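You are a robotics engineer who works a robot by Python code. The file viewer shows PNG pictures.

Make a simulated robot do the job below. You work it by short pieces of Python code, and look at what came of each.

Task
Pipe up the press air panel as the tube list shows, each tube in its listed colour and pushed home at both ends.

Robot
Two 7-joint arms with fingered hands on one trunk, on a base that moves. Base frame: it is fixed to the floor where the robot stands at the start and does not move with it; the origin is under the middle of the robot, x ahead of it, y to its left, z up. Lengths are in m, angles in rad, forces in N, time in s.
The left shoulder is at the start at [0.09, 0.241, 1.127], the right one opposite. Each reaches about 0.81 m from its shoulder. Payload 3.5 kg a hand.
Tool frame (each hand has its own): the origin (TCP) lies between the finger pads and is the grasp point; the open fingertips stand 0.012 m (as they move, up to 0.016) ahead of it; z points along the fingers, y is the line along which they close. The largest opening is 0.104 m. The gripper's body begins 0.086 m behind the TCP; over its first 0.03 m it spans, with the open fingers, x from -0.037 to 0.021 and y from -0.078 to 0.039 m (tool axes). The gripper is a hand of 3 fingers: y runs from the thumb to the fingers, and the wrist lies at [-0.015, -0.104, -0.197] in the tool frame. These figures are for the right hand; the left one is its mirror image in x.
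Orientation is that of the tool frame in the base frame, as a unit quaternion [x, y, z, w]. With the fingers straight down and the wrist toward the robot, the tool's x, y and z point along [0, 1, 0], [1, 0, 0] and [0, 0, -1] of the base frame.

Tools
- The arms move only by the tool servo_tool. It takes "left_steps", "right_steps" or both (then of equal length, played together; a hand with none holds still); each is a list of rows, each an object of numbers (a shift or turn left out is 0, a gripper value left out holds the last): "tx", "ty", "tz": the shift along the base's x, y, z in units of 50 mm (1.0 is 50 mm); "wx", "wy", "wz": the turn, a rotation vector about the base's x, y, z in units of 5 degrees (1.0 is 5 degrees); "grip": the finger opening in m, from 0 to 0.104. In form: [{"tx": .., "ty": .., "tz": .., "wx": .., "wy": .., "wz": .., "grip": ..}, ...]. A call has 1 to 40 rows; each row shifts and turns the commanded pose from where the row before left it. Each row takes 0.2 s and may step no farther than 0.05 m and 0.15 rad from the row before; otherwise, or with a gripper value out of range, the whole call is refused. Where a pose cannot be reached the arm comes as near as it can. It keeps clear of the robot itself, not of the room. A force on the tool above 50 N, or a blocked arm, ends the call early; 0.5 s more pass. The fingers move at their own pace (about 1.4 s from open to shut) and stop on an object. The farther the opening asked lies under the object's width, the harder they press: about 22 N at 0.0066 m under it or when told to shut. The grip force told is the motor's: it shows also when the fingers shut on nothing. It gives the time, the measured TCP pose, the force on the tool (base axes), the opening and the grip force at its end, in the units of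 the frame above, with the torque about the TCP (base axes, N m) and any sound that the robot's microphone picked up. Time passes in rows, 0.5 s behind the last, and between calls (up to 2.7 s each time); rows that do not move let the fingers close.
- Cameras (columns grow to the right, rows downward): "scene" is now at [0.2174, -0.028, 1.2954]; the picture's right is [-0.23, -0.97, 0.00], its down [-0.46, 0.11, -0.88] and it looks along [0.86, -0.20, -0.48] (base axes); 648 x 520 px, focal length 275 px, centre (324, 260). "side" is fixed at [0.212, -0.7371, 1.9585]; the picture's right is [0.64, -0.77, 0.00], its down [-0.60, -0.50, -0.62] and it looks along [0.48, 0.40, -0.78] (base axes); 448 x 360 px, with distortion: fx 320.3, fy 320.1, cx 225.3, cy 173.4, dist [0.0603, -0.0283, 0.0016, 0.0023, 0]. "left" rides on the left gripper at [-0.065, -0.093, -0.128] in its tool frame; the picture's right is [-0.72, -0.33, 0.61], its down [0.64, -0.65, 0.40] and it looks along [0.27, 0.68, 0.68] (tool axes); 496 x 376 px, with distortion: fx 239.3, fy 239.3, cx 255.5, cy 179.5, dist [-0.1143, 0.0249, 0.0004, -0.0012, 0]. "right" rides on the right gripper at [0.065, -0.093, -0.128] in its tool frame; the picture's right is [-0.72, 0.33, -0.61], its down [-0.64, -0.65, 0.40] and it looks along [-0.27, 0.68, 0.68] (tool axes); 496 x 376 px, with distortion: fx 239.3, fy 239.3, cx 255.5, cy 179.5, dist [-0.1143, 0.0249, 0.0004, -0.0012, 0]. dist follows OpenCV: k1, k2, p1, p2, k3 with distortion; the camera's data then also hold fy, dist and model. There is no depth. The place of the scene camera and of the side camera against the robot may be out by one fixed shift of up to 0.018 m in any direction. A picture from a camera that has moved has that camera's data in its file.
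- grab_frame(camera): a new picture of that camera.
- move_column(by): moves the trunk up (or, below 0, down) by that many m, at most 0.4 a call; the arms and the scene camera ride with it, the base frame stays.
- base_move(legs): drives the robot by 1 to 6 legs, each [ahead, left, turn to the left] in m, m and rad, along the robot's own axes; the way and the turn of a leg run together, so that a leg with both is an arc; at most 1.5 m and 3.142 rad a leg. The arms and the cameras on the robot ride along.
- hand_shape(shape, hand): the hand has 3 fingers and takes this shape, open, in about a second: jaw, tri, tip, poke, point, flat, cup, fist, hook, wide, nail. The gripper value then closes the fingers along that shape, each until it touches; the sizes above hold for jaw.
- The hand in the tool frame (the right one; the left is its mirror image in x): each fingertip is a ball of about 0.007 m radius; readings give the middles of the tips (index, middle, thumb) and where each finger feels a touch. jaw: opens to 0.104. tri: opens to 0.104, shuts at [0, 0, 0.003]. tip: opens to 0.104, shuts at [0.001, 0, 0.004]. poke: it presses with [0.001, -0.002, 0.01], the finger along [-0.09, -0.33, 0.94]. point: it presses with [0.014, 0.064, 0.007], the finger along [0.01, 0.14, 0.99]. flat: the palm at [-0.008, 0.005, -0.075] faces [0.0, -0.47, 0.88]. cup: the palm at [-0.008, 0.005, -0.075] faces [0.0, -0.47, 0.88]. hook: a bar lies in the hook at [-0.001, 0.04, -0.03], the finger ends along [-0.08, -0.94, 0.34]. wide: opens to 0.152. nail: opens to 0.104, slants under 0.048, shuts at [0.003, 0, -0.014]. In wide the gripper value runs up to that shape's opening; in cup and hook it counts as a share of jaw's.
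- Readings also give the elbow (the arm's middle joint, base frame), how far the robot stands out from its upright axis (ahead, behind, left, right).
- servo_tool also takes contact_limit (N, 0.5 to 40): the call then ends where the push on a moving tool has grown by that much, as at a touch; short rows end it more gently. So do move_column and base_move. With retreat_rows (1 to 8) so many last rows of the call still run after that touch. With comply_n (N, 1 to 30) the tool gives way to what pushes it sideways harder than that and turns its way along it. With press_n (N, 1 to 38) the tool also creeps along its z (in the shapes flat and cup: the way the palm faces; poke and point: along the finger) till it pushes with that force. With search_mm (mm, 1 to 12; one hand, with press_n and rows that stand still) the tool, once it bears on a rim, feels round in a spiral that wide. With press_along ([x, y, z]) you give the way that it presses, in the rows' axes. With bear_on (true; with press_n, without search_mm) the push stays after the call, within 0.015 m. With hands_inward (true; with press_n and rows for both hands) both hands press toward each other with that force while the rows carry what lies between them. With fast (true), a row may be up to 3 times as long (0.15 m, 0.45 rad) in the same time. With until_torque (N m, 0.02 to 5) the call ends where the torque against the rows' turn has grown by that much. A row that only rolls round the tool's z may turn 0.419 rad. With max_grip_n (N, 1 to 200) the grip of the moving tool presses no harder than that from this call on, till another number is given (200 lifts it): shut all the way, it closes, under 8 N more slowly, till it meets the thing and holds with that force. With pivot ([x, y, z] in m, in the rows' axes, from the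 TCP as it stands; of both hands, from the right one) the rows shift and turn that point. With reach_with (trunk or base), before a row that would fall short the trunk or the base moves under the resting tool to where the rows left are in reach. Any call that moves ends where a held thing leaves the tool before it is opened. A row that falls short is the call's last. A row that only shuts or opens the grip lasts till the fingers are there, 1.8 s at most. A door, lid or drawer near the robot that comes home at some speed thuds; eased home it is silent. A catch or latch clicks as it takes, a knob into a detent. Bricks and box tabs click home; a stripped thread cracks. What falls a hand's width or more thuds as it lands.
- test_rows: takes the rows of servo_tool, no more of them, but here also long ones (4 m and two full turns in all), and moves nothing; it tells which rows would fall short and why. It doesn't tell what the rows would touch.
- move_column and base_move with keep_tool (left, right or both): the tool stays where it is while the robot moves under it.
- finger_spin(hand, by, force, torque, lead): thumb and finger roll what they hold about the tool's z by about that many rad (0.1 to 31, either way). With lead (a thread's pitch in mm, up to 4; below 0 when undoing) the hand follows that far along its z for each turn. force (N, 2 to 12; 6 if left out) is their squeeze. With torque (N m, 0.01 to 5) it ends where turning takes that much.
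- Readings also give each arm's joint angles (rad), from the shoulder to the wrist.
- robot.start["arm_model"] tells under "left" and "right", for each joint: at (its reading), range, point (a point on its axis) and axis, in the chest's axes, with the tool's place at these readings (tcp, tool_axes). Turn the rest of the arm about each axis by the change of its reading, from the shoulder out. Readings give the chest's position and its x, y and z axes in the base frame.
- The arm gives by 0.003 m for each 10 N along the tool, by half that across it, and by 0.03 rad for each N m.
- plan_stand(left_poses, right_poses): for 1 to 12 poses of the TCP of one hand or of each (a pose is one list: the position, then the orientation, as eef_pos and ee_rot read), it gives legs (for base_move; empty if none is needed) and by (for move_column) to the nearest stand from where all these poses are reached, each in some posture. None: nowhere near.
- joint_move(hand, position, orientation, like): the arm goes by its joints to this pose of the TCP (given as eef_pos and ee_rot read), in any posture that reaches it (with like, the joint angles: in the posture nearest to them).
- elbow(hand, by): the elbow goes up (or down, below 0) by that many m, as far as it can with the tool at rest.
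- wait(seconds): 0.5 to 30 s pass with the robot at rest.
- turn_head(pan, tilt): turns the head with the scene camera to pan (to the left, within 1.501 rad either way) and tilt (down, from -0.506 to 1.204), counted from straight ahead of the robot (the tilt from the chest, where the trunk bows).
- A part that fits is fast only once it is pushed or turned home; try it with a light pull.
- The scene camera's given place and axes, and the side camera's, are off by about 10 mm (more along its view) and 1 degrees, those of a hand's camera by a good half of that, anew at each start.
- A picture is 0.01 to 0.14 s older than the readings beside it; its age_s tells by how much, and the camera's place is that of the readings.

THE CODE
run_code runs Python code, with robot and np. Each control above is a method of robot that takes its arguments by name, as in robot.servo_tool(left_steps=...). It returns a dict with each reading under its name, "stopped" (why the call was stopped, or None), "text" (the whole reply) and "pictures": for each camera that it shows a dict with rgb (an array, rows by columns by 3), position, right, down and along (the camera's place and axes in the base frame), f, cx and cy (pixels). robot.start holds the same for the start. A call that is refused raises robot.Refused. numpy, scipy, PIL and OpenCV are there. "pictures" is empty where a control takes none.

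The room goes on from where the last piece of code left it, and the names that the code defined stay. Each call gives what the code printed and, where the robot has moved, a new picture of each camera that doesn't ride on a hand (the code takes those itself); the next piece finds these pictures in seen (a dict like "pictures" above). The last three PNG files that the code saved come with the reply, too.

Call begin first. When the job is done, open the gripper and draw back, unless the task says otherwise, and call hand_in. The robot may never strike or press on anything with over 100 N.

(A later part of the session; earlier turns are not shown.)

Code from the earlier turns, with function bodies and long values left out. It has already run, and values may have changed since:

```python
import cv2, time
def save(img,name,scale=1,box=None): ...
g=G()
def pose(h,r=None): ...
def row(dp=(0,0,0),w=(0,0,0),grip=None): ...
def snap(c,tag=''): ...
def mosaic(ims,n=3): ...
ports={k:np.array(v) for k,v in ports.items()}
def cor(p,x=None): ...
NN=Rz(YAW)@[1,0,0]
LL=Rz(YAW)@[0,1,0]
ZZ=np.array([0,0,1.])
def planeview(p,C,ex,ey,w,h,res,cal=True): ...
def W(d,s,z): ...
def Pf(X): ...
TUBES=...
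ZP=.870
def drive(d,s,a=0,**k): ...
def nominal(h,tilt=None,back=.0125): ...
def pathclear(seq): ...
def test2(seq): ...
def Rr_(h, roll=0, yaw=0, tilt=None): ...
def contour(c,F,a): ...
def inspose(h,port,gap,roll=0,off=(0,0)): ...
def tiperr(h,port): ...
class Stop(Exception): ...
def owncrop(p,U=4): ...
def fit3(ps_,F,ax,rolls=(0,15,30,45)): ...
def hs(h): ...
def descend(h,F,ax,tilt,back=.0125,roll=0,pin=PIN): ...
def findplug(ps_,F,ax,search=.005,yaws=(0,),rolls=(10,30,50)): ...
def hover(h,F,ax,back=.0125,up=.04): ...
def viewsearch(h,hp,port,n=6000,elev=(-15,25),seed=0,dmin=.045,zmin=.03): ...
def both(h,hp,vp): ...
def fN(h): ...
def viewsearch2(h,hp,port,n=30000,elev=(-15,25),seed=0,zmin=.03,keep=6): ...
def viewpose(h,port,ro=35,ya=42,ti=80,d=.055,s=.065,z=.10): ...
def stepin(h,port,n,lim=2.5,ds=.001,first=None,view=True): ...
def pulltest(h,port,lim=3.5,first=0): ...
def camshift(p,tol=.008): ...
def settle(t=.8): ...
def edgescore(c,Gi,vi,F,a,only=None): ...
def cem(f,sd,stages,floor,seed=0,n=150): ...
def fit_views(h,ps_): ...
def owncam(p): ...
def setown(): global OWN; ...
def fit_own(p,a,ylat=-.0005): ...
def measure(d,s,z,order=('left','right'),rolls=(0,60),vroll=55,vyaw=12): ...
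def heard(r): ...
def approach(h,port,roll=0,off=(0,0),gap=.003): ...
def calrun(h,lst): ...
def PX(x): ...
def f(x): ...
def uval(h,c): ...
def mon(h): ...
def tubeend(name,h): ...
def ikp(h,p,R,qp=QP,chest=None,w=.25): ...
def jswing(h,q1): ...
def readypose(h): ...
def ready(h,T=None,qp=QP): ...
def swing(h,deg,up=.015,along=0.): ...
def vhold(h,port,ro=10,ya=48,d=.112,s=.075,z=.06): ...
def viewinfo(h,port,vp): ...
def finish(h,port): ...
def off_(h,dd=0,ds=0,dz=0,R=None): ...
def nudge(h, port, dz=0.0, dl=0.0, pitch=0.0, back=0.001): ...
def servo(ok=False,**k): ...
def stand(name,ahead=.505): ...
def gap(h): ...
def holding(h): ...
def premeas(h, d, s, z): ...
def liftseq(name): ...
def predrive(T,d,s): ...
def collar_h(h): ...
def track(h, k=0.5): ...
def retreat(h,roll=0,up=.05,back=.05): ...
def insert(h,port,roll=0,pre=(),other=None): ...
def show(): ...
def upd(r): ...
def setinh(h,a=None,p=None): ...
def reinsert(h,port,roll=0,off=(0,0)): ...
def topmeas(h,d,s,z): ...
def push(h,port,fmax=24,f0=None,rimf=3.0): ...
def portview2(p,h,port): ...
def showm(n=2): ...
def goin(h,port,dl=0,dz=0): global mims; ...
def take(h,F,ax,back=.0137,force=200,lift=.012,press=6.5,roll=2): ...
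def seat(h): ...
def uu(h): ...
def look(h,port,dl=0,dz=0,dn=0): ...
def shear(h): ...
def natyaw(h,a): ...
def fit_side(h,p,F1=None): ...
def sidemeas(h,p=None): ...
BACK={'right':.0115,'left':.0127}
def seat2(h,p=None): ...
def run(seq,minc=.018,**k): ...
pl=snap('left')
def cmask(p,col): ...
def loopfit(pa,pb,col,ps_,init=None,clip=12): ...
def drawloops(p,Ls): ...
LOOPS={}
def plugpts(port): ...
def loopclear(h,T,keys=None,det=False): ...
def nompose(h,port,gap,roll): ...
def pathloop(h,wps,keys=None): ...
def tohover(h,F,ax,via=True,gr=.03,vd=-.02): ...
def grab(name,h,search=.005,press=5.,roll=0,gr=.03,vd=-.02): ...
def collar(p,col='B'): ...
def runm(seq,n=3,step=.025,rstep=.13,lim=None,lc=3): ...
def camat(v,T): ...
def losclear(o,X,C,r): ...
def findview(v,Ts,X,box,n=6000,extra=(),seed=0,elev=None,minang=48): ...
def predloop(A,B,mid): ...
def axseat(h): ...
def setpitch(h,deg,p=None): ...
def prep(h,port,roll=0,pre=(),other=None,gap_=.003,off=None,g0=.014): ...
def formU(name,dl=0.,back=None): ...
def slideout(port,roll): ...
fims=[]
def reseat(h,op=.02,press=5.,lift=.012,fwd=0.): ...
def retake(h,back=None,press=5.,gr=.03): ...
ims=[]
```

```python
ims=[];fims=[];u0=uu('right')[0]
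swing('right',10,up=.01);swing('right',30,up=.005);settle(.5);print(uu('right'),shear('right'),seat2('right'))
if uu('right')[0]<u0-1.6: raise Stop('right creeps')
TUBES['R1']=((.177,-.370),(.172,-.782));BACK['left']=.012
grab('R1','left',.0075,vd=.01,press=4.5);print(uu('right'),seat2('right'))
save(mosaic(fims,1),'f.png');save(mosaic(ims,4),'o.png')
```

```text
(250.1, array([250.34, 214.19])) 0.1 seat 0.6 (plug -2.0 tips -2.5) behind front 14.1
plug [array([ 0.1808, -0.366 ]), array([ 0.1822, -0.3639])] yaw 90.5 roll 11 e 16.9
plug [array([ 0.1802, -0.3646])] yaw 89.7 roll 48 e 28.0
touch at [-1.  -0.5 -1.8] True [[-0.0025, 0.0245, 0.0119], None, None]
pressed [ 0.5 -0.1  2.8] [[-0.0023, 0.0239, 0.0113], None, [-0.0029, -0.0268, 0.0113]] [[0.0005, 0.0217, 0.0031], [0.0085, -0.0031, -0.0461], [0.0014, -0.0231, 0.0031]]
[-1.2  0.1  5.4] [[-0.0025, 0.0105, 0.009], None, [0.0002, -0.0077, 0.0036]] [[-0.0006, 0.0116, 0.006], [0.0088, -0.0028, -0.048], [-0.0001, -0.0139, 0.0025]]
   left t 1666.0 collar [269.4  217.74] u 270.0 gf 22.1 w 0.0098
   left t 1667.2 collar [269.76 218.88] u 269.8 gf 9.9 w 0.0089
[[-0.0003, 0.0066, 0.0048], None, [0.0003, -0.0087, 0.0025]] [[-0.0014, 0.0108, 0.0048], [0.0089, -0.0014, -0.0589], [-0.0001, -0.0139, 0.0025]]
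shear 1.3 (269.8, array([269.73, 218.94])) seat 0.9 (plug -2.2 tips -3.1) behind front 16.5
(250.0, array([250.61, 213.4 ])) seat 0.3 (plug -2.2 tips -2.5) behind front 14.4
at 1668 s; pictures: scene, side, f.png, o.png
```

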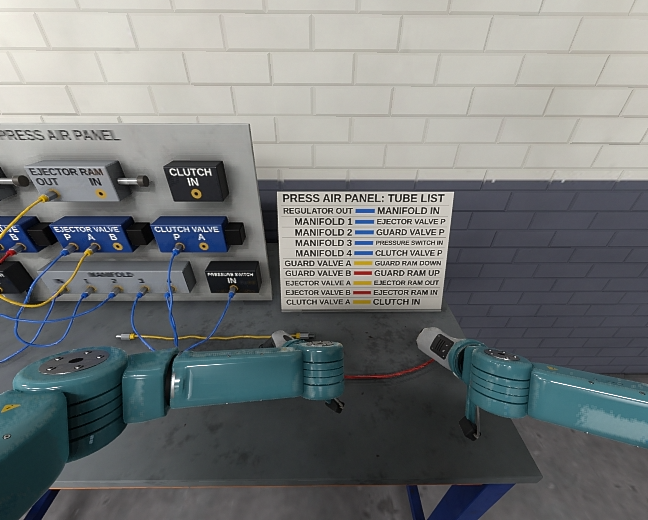

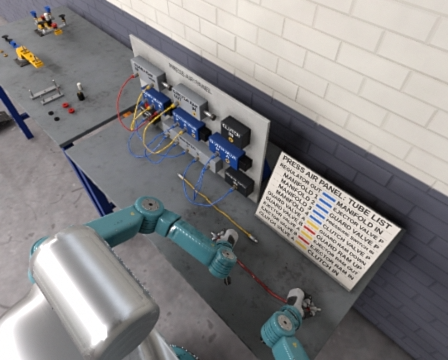

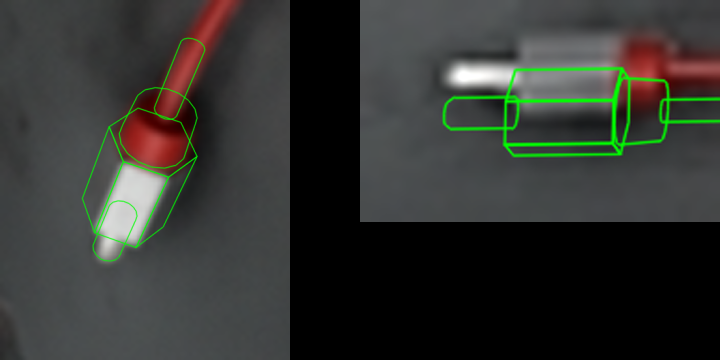

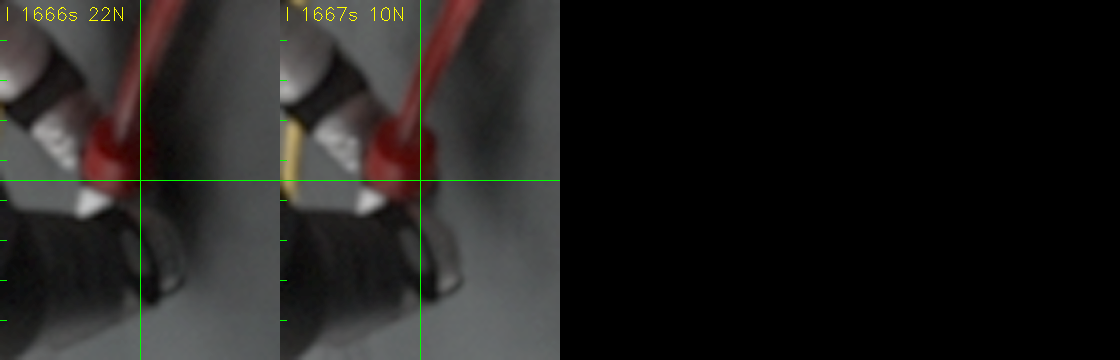

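```python
ULIM={'right':uu('right')[0]-2.8,'left':uu('left')[0]+3}
ims=[];mims=[]
formU('R1',-.01,(.73,-.52))
sidemeas('left');axseat('left');showm();print(seat2('right'))
```

```text
l 269.7/1.3 r 250.1/0.6 | l 269.8/1.3 r 250.4/-0.3 | l 269.6/1.3 r 250.4/-0.3 | l 269.6/1.3 r 250.3/-0.3 | 
base [ 0.7363 -0.5192  0.0743]
l 270.7/-0.2 r 250.3/-0.3 | l 270.0/-0.5 r 250.4/-0.3 | l 270.1/-0.5 r 250.4/-0.3 | 
l 269.6/1.2 r 250.4/-0.3 | l 269.4/1.2 r 250.4/-0.3 | l 269.6/1.2 r 250.3/-0.3 | 
   left t 1679.9 collar [269.36 218.66] u 269.5 gf 10.3 w 0.01
ylat -1.0 left tip vs nominal (fwd,left,up) mm [2.4 0.2 1. ] yaw 0.3 pitch up 0.0
[(array([ 2.8, -3. ,  3.8]), 123), (array([ 1.2, -3. ,  4. ]), 124), (array([ 1.2, -2.9,  4.2]), 124)]
left tip vs nominal (fwd,left,up) mm [ 3.5  0.1 -3.3] yaw 0.0 pitch up -4.2
ylat -1.0 left tip vs nominal (fwd,left,up) mm [ 2.5  0.3 -1.6] yaw 0.6 pitch up -4.2
axis above tips 1.0 behind 15.1
seat 0.7 (plug -2.0 tips -2.7) behind front 15.1
at 1680 s; pictures: scene, side, m.png
```

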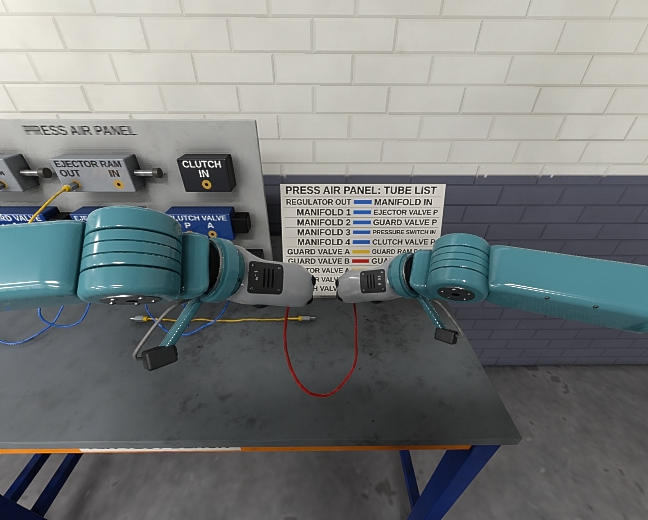

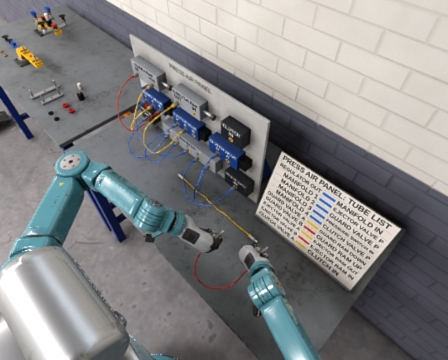

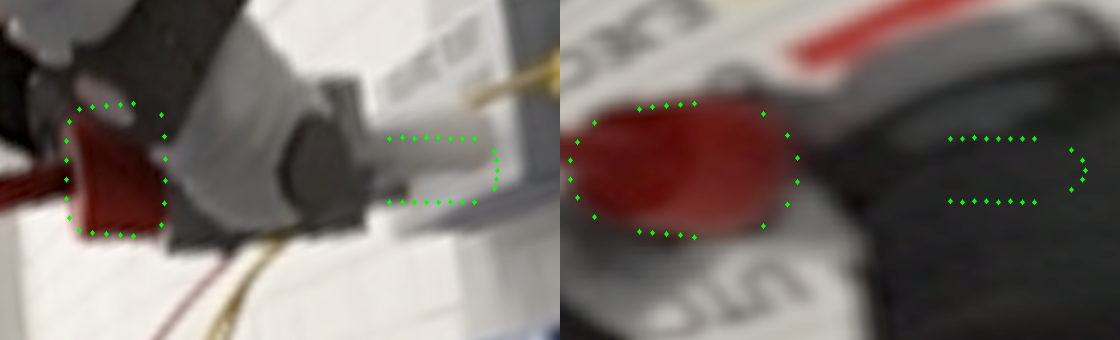

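```python
mims=[setpitch('left',0.)]
T=((W(.17,-.07,1.255),Rr_('left',-8,0)),(W(.17,-.235,1.22),Rr_('right',0,0)))
runm([predrive(T,.655,-.13)],4,step=.018,rstep=.1)
drive(.70,-.13);print(uu('left'),uu('right'))
drive(.655,-.13)
runm([((W(.10,-.078,1.215),Rr_('left',-14,0)),(W(.105,-.24,1.26),Rr_('right',0,0)))],2,step=.018)
prep('left','EIN',-14,off=(-.0005,-.0004));print(uu('right'))
```

```text
ylat -1.0 left tip vs nominal (fwd,left,up) mm [2.3 0.2 1.1] yaw 0.3 pitch up 0.0
l 269.7/1.2 r 250.3/-0.3 | l 269.7/1.2 r 250.4/-0.3 | l 269.8/1.2 r 250.8/1.6 | l 270.0/0.2 r 250.4/0.9 | 
base [ 0.6956 -0.1332 -0.2695]
(270.7, array([270.13, 217.9 ])) (250.4, array([250.73, 213.98]))
base [ 0.6537 -0.1303 -0.1549]
l 270.8/-0.7 r 250.2/0.9 | l 270.9/-0.7 r 250.3/0.9 | 
[[0.063 0.033 0.307 0.185]] every row is in reach
left  (3 rows) [[58], []]
   left t 1693.6 collar [270.43 218.45] u 270.7 gf 10.5 w 0.0096
ylat -0.6 left tip vs nominal (fwd,left,up) mm [ 3.1 -0.4 -0.3] yaw 0.0 pitch up 0.0
approach err [-1.8 -0.3 -0.4] [0.3 0.3 0.3] [-0.4  0.1]
F [-0.1  0.3  0.1] (array([ 3.9, -1.8, -0. ]), array([-0.4, -0.1])) 1.1
(250.0, array([250.22, 214.23]))
at 1698 s; pictures: scene, side, m.png
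```

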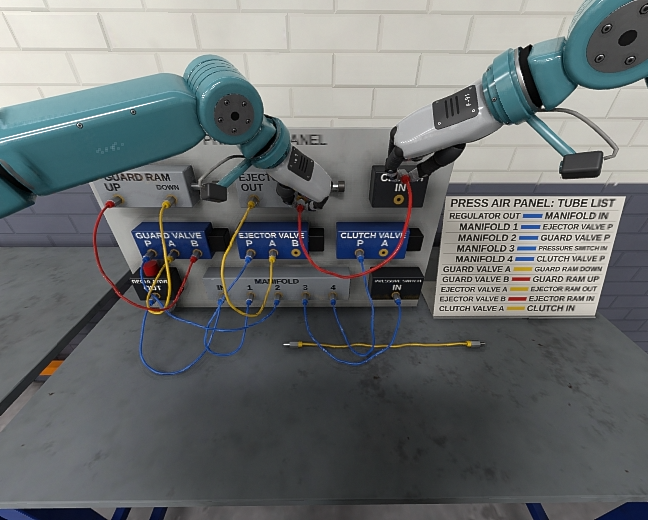

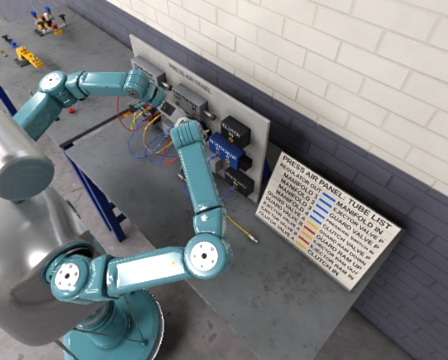

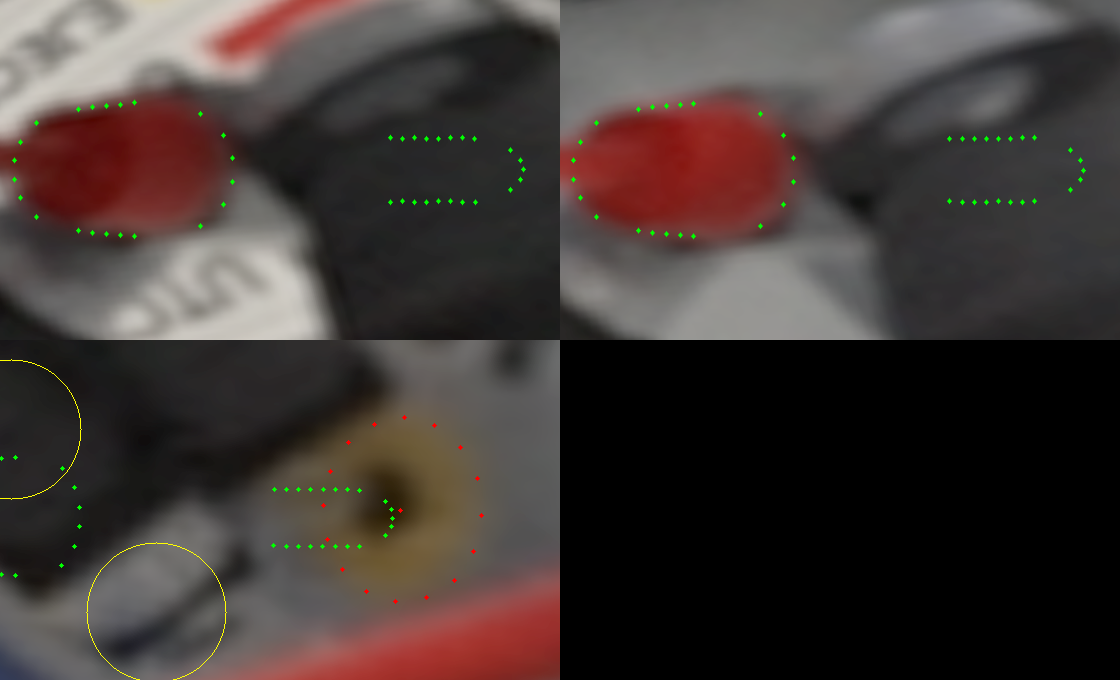

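```python
mims=[];look('left','EIN',-.7,-1.0,1.3);showm()
```

```text
[-0.4 -0.  -0.1] (array([ 2.9, -1.9, -1.1]), array([-0.4, -0.1]))
at 1699 s; pictures: scene, side, m.png
```

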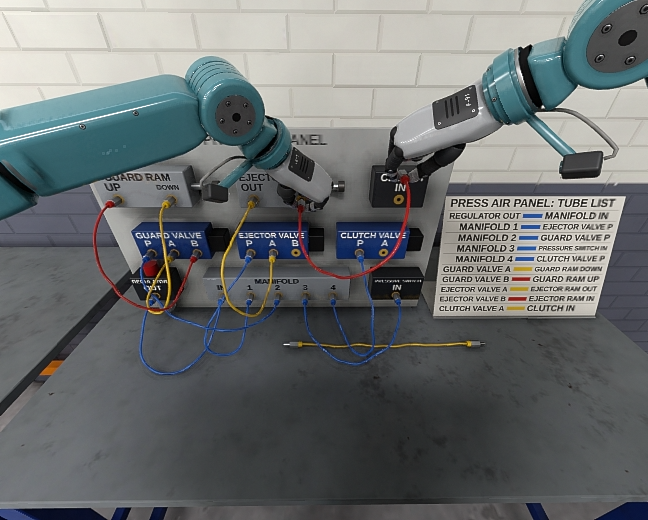

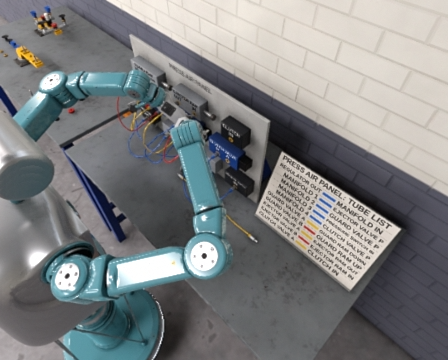

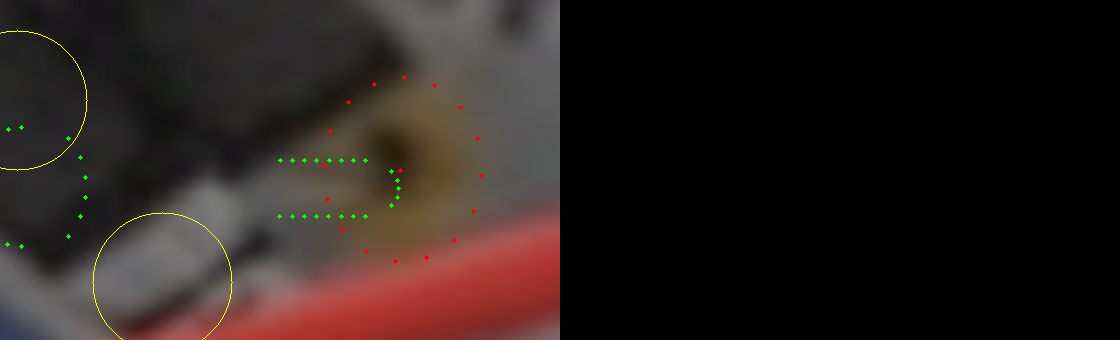

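```python
goin('left','EIN',.2,1.2);showm();print(uu('right'))
```

```text
[ 1.1 -1.6 -1.3] [ 0.  -0.2 -0.4] 10;  [ 0.5 -0.5 -1.1] [ 0.3  0.1 -0.2] 10;  [-0.5 -1.2 -1.1] [0.1 0.2 0.2] 10;  [-2.7 -0.5 -0. ] [ 0.1 -0.5 -0.4] 10;  [-2.5 -2.2  0.6] [ 1.1 -0.5 -0.8] 10;  [-5.4 -1.6 -0.3] [ 1.9 -0.1 -0.2] 10;  [-5.7 -3.   0.2] [ 3.2 -0.3 -0.7] 22;  [-8.9 -2.1  0.5] [3.9 0.6 0.2] 22;  [-8.7 -1.8  0.8] [ 5.6  0.2 -1.2] 22;  [-10.8  -2.2   0.7] [ 7.8  0.6 -0.7] 22;  [-11.3  -1.6  -0. ] [10.   0.8 -0.3] 22;  [-12.3  -2.1   1. ] [13.1  1.5 -1.1] 22;SOUND: heard: snap
  [-16.3  -1.4   0.4] [ 9.9 -0.2 -1.2] 22;
snap
eased [-15.3  -0.3  -1. ] [1.5 0.1 0.3]
pull [-13.4  -0.4  -2.7] [ 1.2  1.4 -0.2]
pull [-10.6  -2.   -2.2] [-0.2  0.1 -2.4]
pull [-9.1  0.3 -9.7] [  7.5   2.9 -14.2]
pull [-7.   1.  -7.6] [  4.3   2.5 -11.4]
pull [-5.8  2.2 -7.4] [  0.9   2.4 -12.1]
pull [-2.5 -1.  -6.4] [  1.1   1.7 -11.4]
pull ok False
(249.5, array([250.08, 213.49]))
at 1721 s; pictures: scene, side, m.png
```

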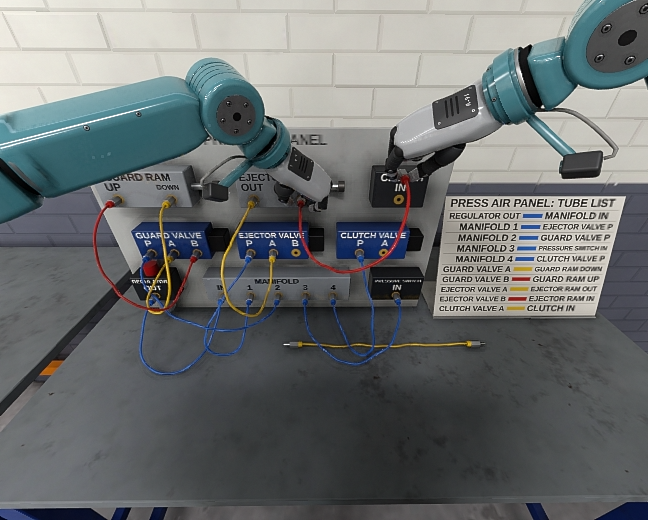

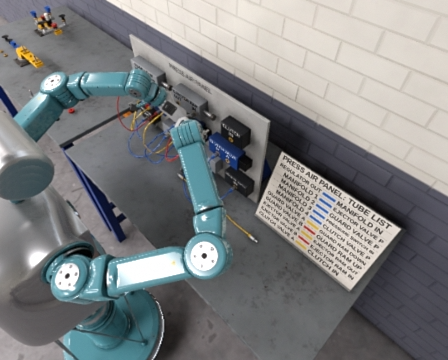

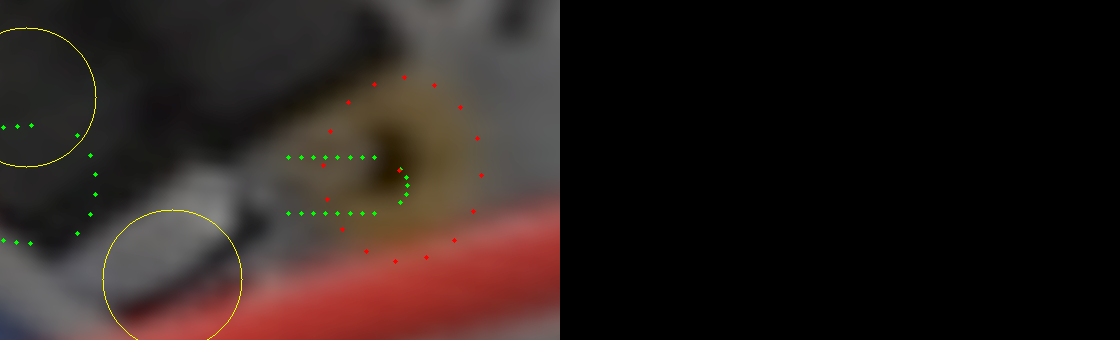

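```python
g.mishaps.append('EIN pull test: fingers slid off the plug and put ~14 N side load on it')
settle(.5);print(fN('left'),g.st['left_touch'],g.st['left_fingertips'],Pf(pose('left')[0]))
pl=snap('left');save(cv2.resize(pl['rgb'][150:280,200:330],None,fx=6,fy=6,interpolation=cv2.INTER_CUBIC),'l.png')
```

```text
Traceback (most recent call last):
  File "code200", line 2, in <module>
    settle(.5);print(fN('left'),g.st['left_touch'],g.st['left_fingertips'],Pf(pose('left')[0]))
                                ~~~~^^^^^^^^^^^^^^
KeyError: 'left_touch'
at 1722 s; pictures: scene, side
```

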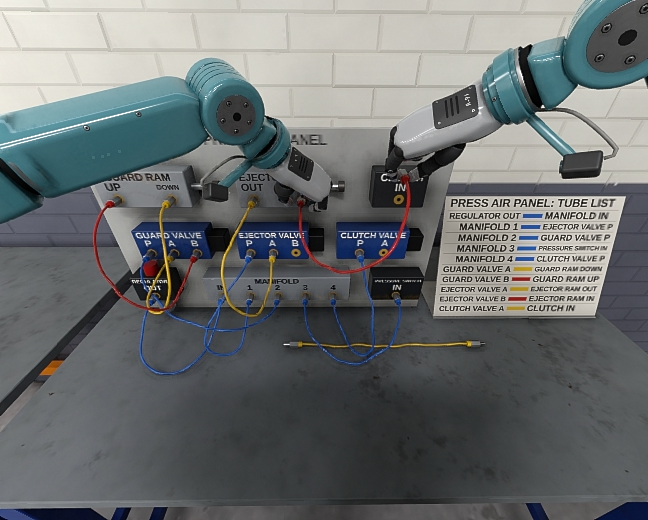

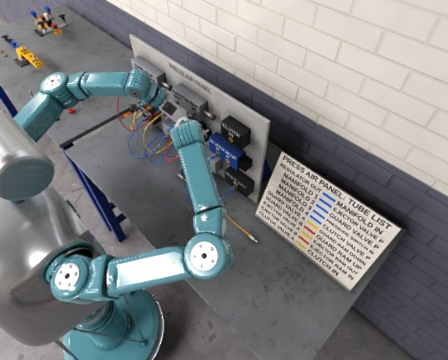

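```python
print(fN('left'),g.st['left_fingertips'],Pf(pose('left')[0]))
pl=snap('left');A_=cv2.resize(pl['rgb'][150:280,200:330],None,fx=5,fy=5,interpolation=cv2.INTER_CUBIC)
retreat('left',-14);settle(.5)
def seatview(p,port,res=.0001):
    c=cor(p);P=ports[port];v=c['position']-P;n=np.cross(NN,v);n/=np.linalg.norm(n)
    if n[2]>0:n=-n
    C=P-NN*.012;im=planeview(c,C,NN,n,.056,.034,res,cal=False);im=(255*(im/255.)**.7).astype(np.uint8);b=np.cross(n,NN);o=c['position']
    def dot(X,col):
        Y=o+(X-o)*((C-o)@b)/((X-o)@b)-C;cv2.circle(im,(int(Y@NN/res+280),int(Y@n/res+170)),2,col,-1)
    u_,_,T_,Pn=contour(c,P,NN)
    for X in Pn[T_==1]:dot(X,(0,255,0))
    for th in np.arange(16)*np.pi/8:dot(P+(LL*np.cos(th)+ZZ*np.sin(th))*.0092,(255,0,0))
    cv2.putText(im,port,(8,28),0,.9,(255,255,0),2);return im
pr=snap('right');pl=snap('left')
save(mosaic([seatview(pr,'EIN'),seatview(pr,'EOUT'),seatview(pl,'EIN'),cv2.resize(A_,(560,340))],2),'m.png');print(uu('right'))
```

```text
[ 0.2 -0.3 -0. ] [[0.0008, 0.0222, 0.0041], [0.0092, -0.0033, -0.0468], [0.0, -0.0215, 0.0029]] [ 0.0277 -0.0843  1.1826]
(249.1, array([249.56, 213.7 ]))
at 1725 s; pictures: scene, side, m.png
```

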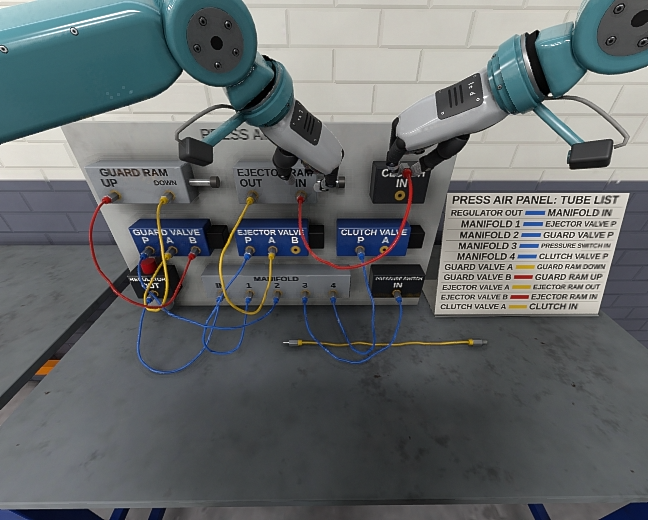

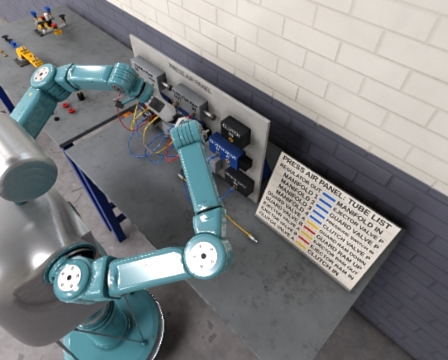

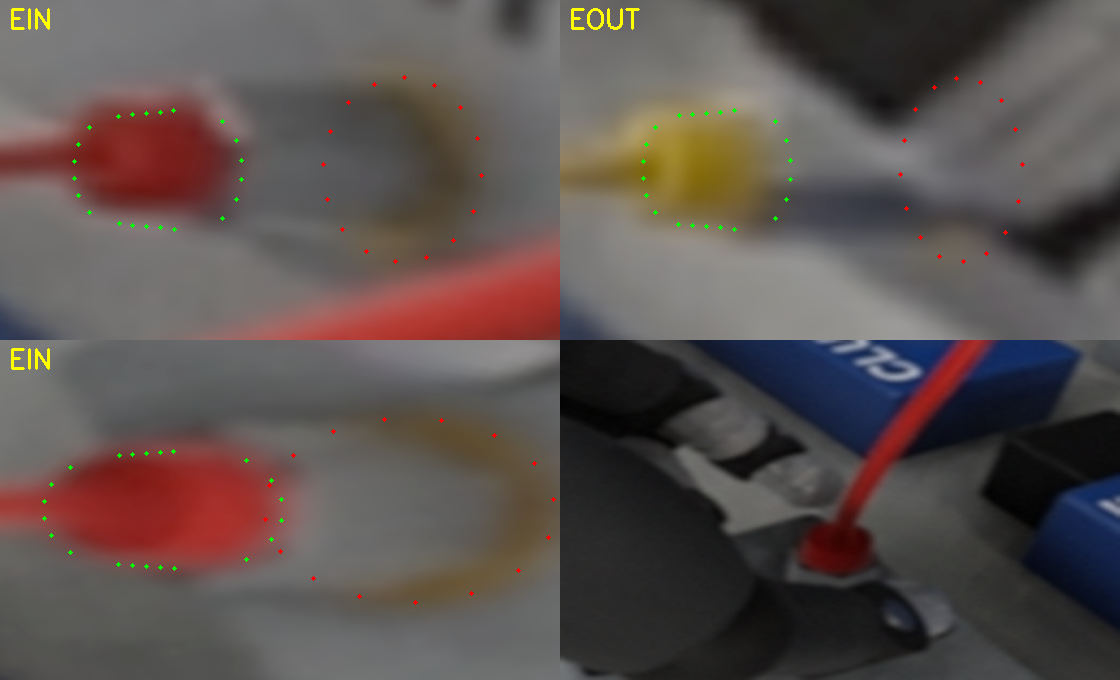

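```python
def finish(h,port):
    f=fN(h)
    servo(**{h+'_steps':[row(-NN*max(f[0],0)*.00052/2)]*2+[row()]*2});f=fN(h);print('eased',tiperr(h,port)[0],f)
    ok=False
    for i in range(4):
        r=servo(ok=True,**{h+'_steps':[row(-NN*np.clip((f[0]+3.5)*.0004,.0008,.002))]+[row()]*2});f=fN(h);print('pull',tiperr(h,port)[0],f,round(gap(h),4))
        if f[0]<-2.5:ok=True;break
        if r['stopped'] or abs(f[2])>4.5 or gap(h)<.0215:print('grip slipping',r['stopped']);break
    servo(**{h+'_steps':[row(NN*.0015*ok),row(grip=.028),row()]})
    return ok
runm([(None,(W(.17,-.23,1.245),Rr_('right',0,0)))],2,step=.018)
runm([((W(.066,-.12,1.262),Rr_('left',30,10,58)),None)],1)
mims=[];sidemeas('right');showm();axseat('right');print(g.st['right_fingertips'],gap('right'))
RED=predloop(ports['EIN']-NN*.029,ports['EB']-NN*.04,W(.17,-.05,1.07));RED2=predloop(ports['EIN']-NN*.029,ports['EB']-NN*.04,W(.17,-.08,1.07))
Ts=[inspose('right','EB',gp,30) for gp in(.002,-.015,.015)]
print([loopclear('right',T,['EA','M4']) for T in Ts])
VS=findview('left',Ts,ports['EB']-NN*.004,[(.04,.16),(-.07,.1),(1.17,1.3),(-25,45),(0,60),(60,100)],n=10000,extra=[RED,RED2],elev=15)
for o in VS[:6]:print(np.round(o[1:4],3),np.round(o[4],3),test2([(o[5],None)])[:22],pathloop('left',[o[5]]),min(loopclear('left',o[5]).values()))
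```

```text
r 249.6/1.1 | r 249.7/0.4 | 
r 249.6/0.4 | 
   right t 1729.3 collar [249.94 214.2 ] u 249.7 gf 9.2 w 0.0096
ylat 1.3 right tip vs nominal (fwd,left,up) mm [ 2.5  1.9 -0.9] yaw -0.8 pitch up -0.0
[(array([-0. ,  3. , -1.7]), 129), (array([-0. ,  3. , -1.7]), 129), (array([-0. ,  3. , -1.7]), 129)]
right tip vs nominal (fwd,left,up) mm [2.4 2.1 2.7] yaw 0.0 pitch up 1.7
ylat 1.3 right tip vs nominal (fwd,left,up) mm [2.5 1.9 0.3] yaw -0.8 pitch up 1.7
axis above tips -0.4 behind 14.7
[[0.0001, 0.0128, 0.004], [-0.0088, -0.0023, -0.059], [-0.0003, -0.0115, 0.0031]] 0.024300000000000002
[{'EA': 29, 'M4': 52, 'plug': 22}, {'EA': 29, 'M4': 40, 'plug': 22}, {'EA': 29, 'M4': 62, 'plug': 25}]
[ 0.224 65.497 37.984] [ 0.05  -0.069  1.211 -6.913 40.345 79.183] every row is in reach
 [18] 18
[ 0.23  58.316 35.663] [ 0.048 -0.058  1.203  5.852 31.621 72.165] every row is in reach
 [16] 16
[ 0.269 69.194 17.497] [ 0.043  0.031  1.214 -1.865 31.141 97.797] every row is in reach
 [-12] 15
[ 0.256 51.657 24.517] [ 0.092 -0.029  1.203 -5.292 27.686 92.301] every row is in reach
 [16] 16
[ 0.246 52.956 30.557] [ 0.086 -0.052  1.197  1.079 34.427 78.584] every row is in reach
 [22] 22
[ 0.276 48.565 15.859] [ 0.134 -0.02   1.177 -8.406 32.757 95.107] every row is in reach
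 [17] 17
at 1729 s; pictures: scene, side, m.png
```

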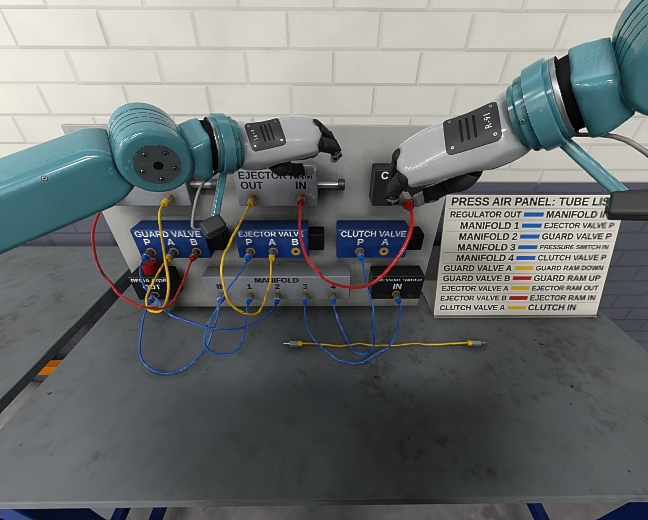

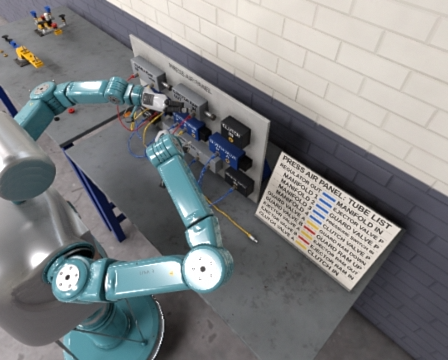

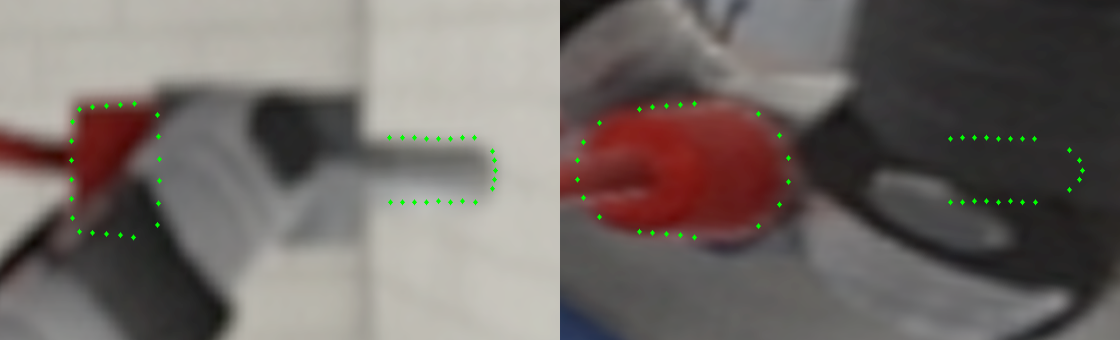

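```python
VW=(W(.075,-.04,1.222),Rr_('left',0,34,85));print(loopclear('left',VW))
mims=[];g.done['EIN']=False
runm([(VW,(W(.14,-.16,1.16),Rr_('right',15,0))),(None,(W(.08,-.10,1.10),Rr_('right',30,0)))],3,step=.015,rstep=.09)
prep('right','EB',30,g0=.012,off=(-.0011,-.0005))
save(np.hstack([g.pv['rgb'],snap('right')['rgb']]),'r.png',1.6)
```

```text
{'GA': 15, 'M1': 126, 'M2': 138, 'M4': 213, 'M3': 274, 'GB': 89, 'EA': 36, 'plug': 44}
r 249.6/0.4 | r 249.6/0.4 | r 249.5/0.4 | 
r 249.6/0.4 | r 249.9/-0.1 | r 249.7/-0.1 | 
[[0.051 0.031 0.168 0.162]] every row is in reach
left  (3 rows) [[], [24]]
   right t 1738.0 collar [249.81 213.79] u 249.4 gf 10.2 w 0.0088
ylat 1.6 right tip vs nominal (fwd,left,up) mm [2.8 1.9 0.1] yaw -1.6 pitch up 1.7
approach err [ 0.6  0.7 -0.7] [0.7 0.2 0.5] [ 0.3 -0.2]
F [ 0.  -0.2 -0.5] (array([ 3.8, -1.1, -0.8]), array([ 0.3, -0.2])) -0.1
at 1742 s; pictures: scene, side, m.png, r.png
```

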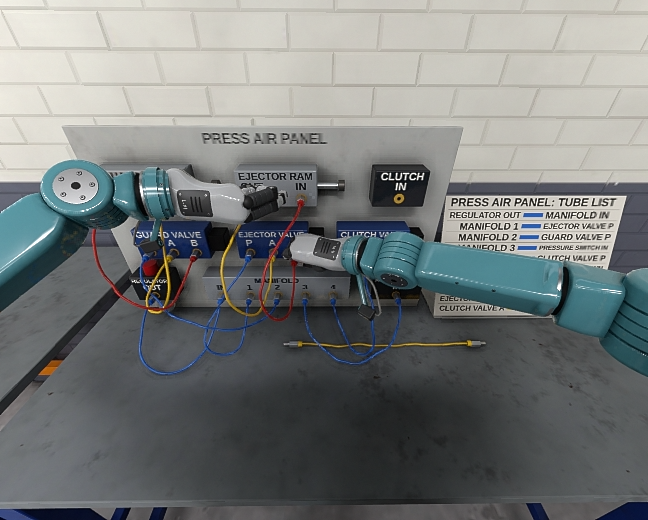

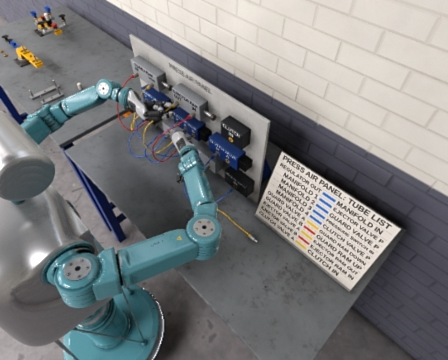

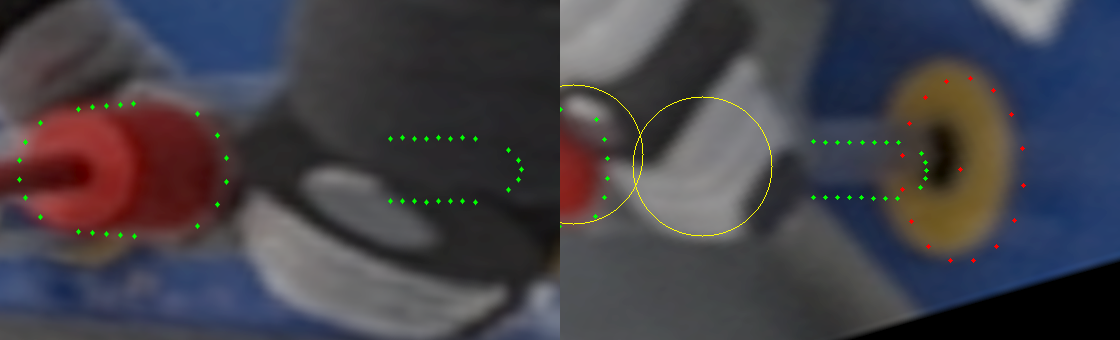

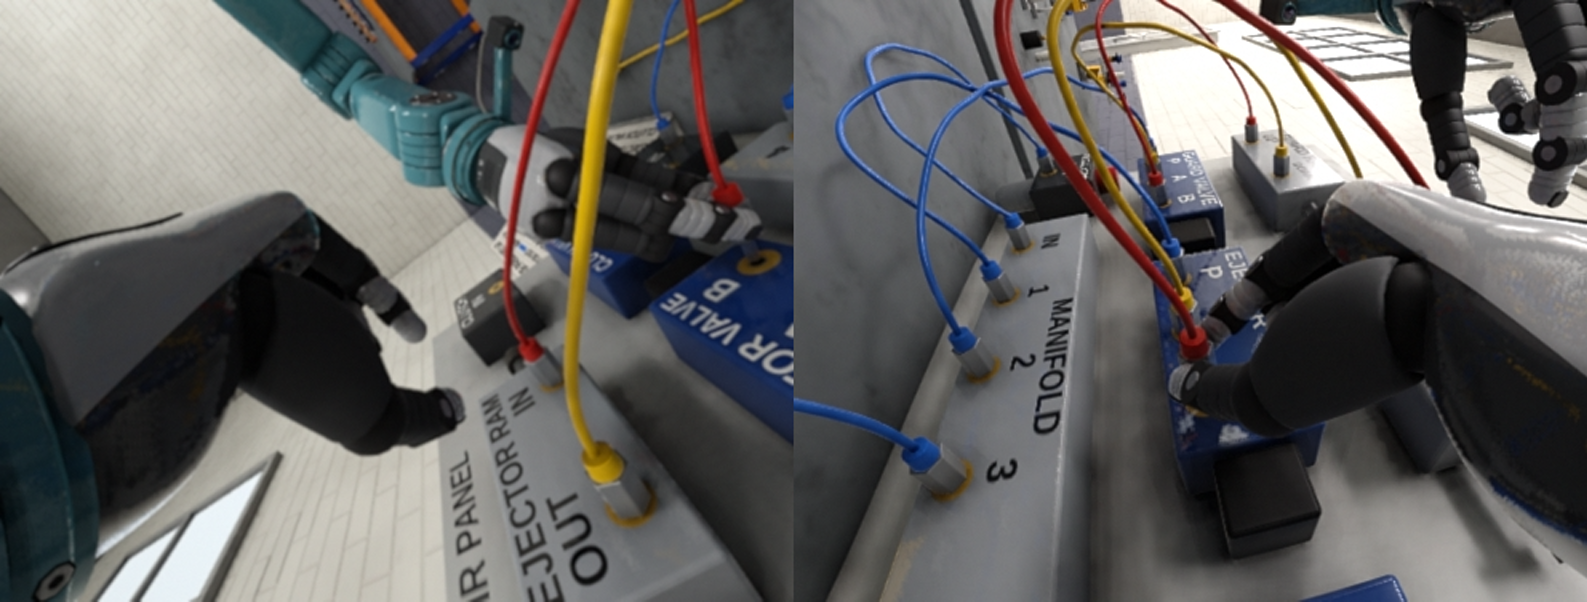

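```python
goin('right','EB',-.1,-.7);showm()
```

```text
[ 1.4 -1.  -1.7] [-0.1  0.1 -0.3] 10;  [ 0.4 -0.2 -1.9] [ 0.2  0.3 -0.1] 10;  [-0.2 -1.2 -0.9] [-0.   0.1  0.1] 10;  [-1.8 -1.1 -0.2] [ 0.5  0.2 -0.8] 10;  [-3.1 -1.6 -0. ] [ 1.3 -0.5 -0.7] 10;  [-4.6  0.1 -0.9] [ 2.2 -0.2 -0.1] 15;  [-4.  -0.9 -1.1] [ 3.3 -0.1 -0.3] 22;  [-8.  -0.5 -0.7] [ 3.1  0.5 -0.3] 23;  [-9.5 -0.2 -0.6] [ 5.2  0.3 -0.2] 22;  [-9.2 -0.2 -0.1] [ 7.4 -0.4 -0.6] 22;  [-11.   -0.1  -0.5] [10.4  0.1 -0.4] 22;  [-12.1   0.4  -0.5] [12.4 -1.2 -0.4] 21;SOUND: heard: snap
  [-14.2  -0.   -1.2] [10.3 -1.1 -0.4] 22;
snap
eased [-13.9  -0.3  -1.1] [ 2.9  1.3 -1.7]
pull [-12.6  -1.   -1.2] [-0.9  1.4 -0.8] 0.0254
pull [-13.6  -1.8  -1.3] [-2.   0.2 -0.7] 0.0228
pull [-13.7  -1.9  -0.8] [-4.1  0.5 -0.5] 0.0227
pull ok True
at 1761 s; pictures: scene, side, m.png
```

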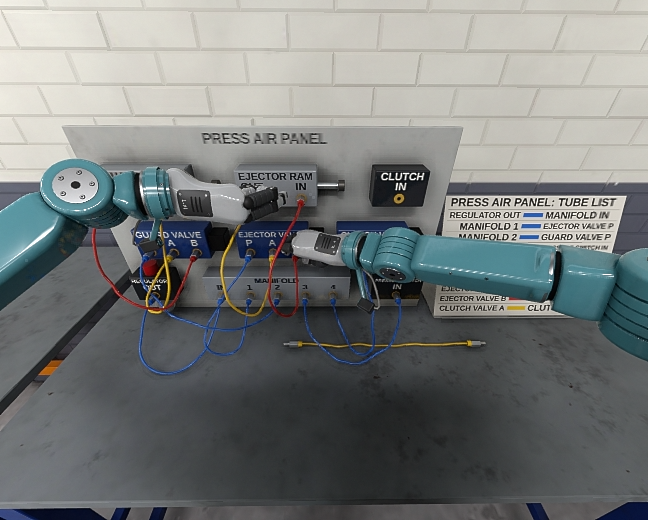

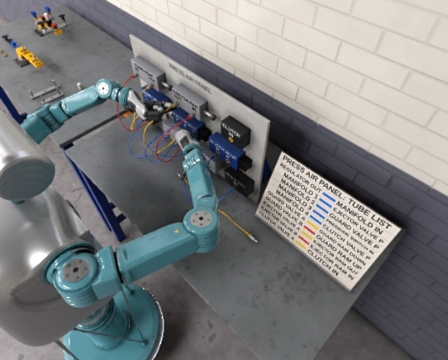

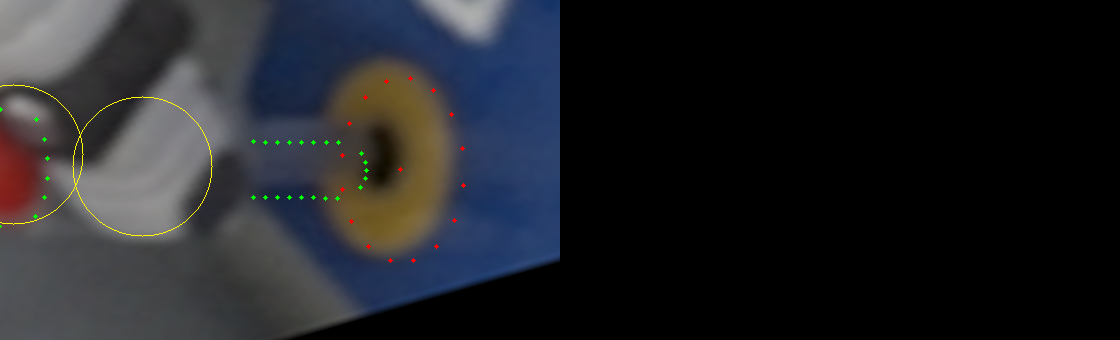

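```python
slideout('EB',30)
wl=[(W(.10,-.03,1.28),Rr_('left',0,20,65)),(W(.11,-.03,1.29),Rr_('left',-10,0))];print(pathloop('left',wl))
run([(wl[0],(W(.15,-.22,1.25),Rr_('right',0,0))),(wl[1],None)],step=.03,rstep=.14);settle(.5)
g.v5=(snap('scene'),snap('left'),snap('right'))
LOOPS['EB']=loopfit('EB','EIN','R',g.v5,init=np.array([W(.09,-.07,1.045),W(.145,-.06,1.04),W(.165,-.04,1.075),W(.135,-.04,1.125),W(.085,-.06,1.16)]),clip=7)
print((np.array([Pf(x) for x in LOOPS['EB'][::7]])*1000).round().astype(int).tolist())
VR=(W(.06,-.165,1.275),Rr_('right',35,42,80));print(pathloop('right',[VR]),pathclear([(None,VR)]),test2([(None,VR)]))
run([(None,VR)],step=.03,rstep=.14);settle(.5);pr=snap('right')
save(mosaic([seatview(pr,p_) for p_ in('EIN','EOUT','EB','EA')],2),'m.png');save(pr['rgb'],'r.png',2)
```

```text
[-8, 7, 45]
[15, 102]
[[29, -65, 1063], [70, -71, 1053], [112, -75, 1033], [150, -66, 1028], [166, -43, 1061], [148, -35, 1099], [118, -47, 1134], [89, -66, 1163], [49, -78, 1179]]
[108] [[0.089 0.043 0.291 0.144]] every row is in reach
left  (5 rows)
at 1775 s; pictures: scene, side, m.png, r.png
```

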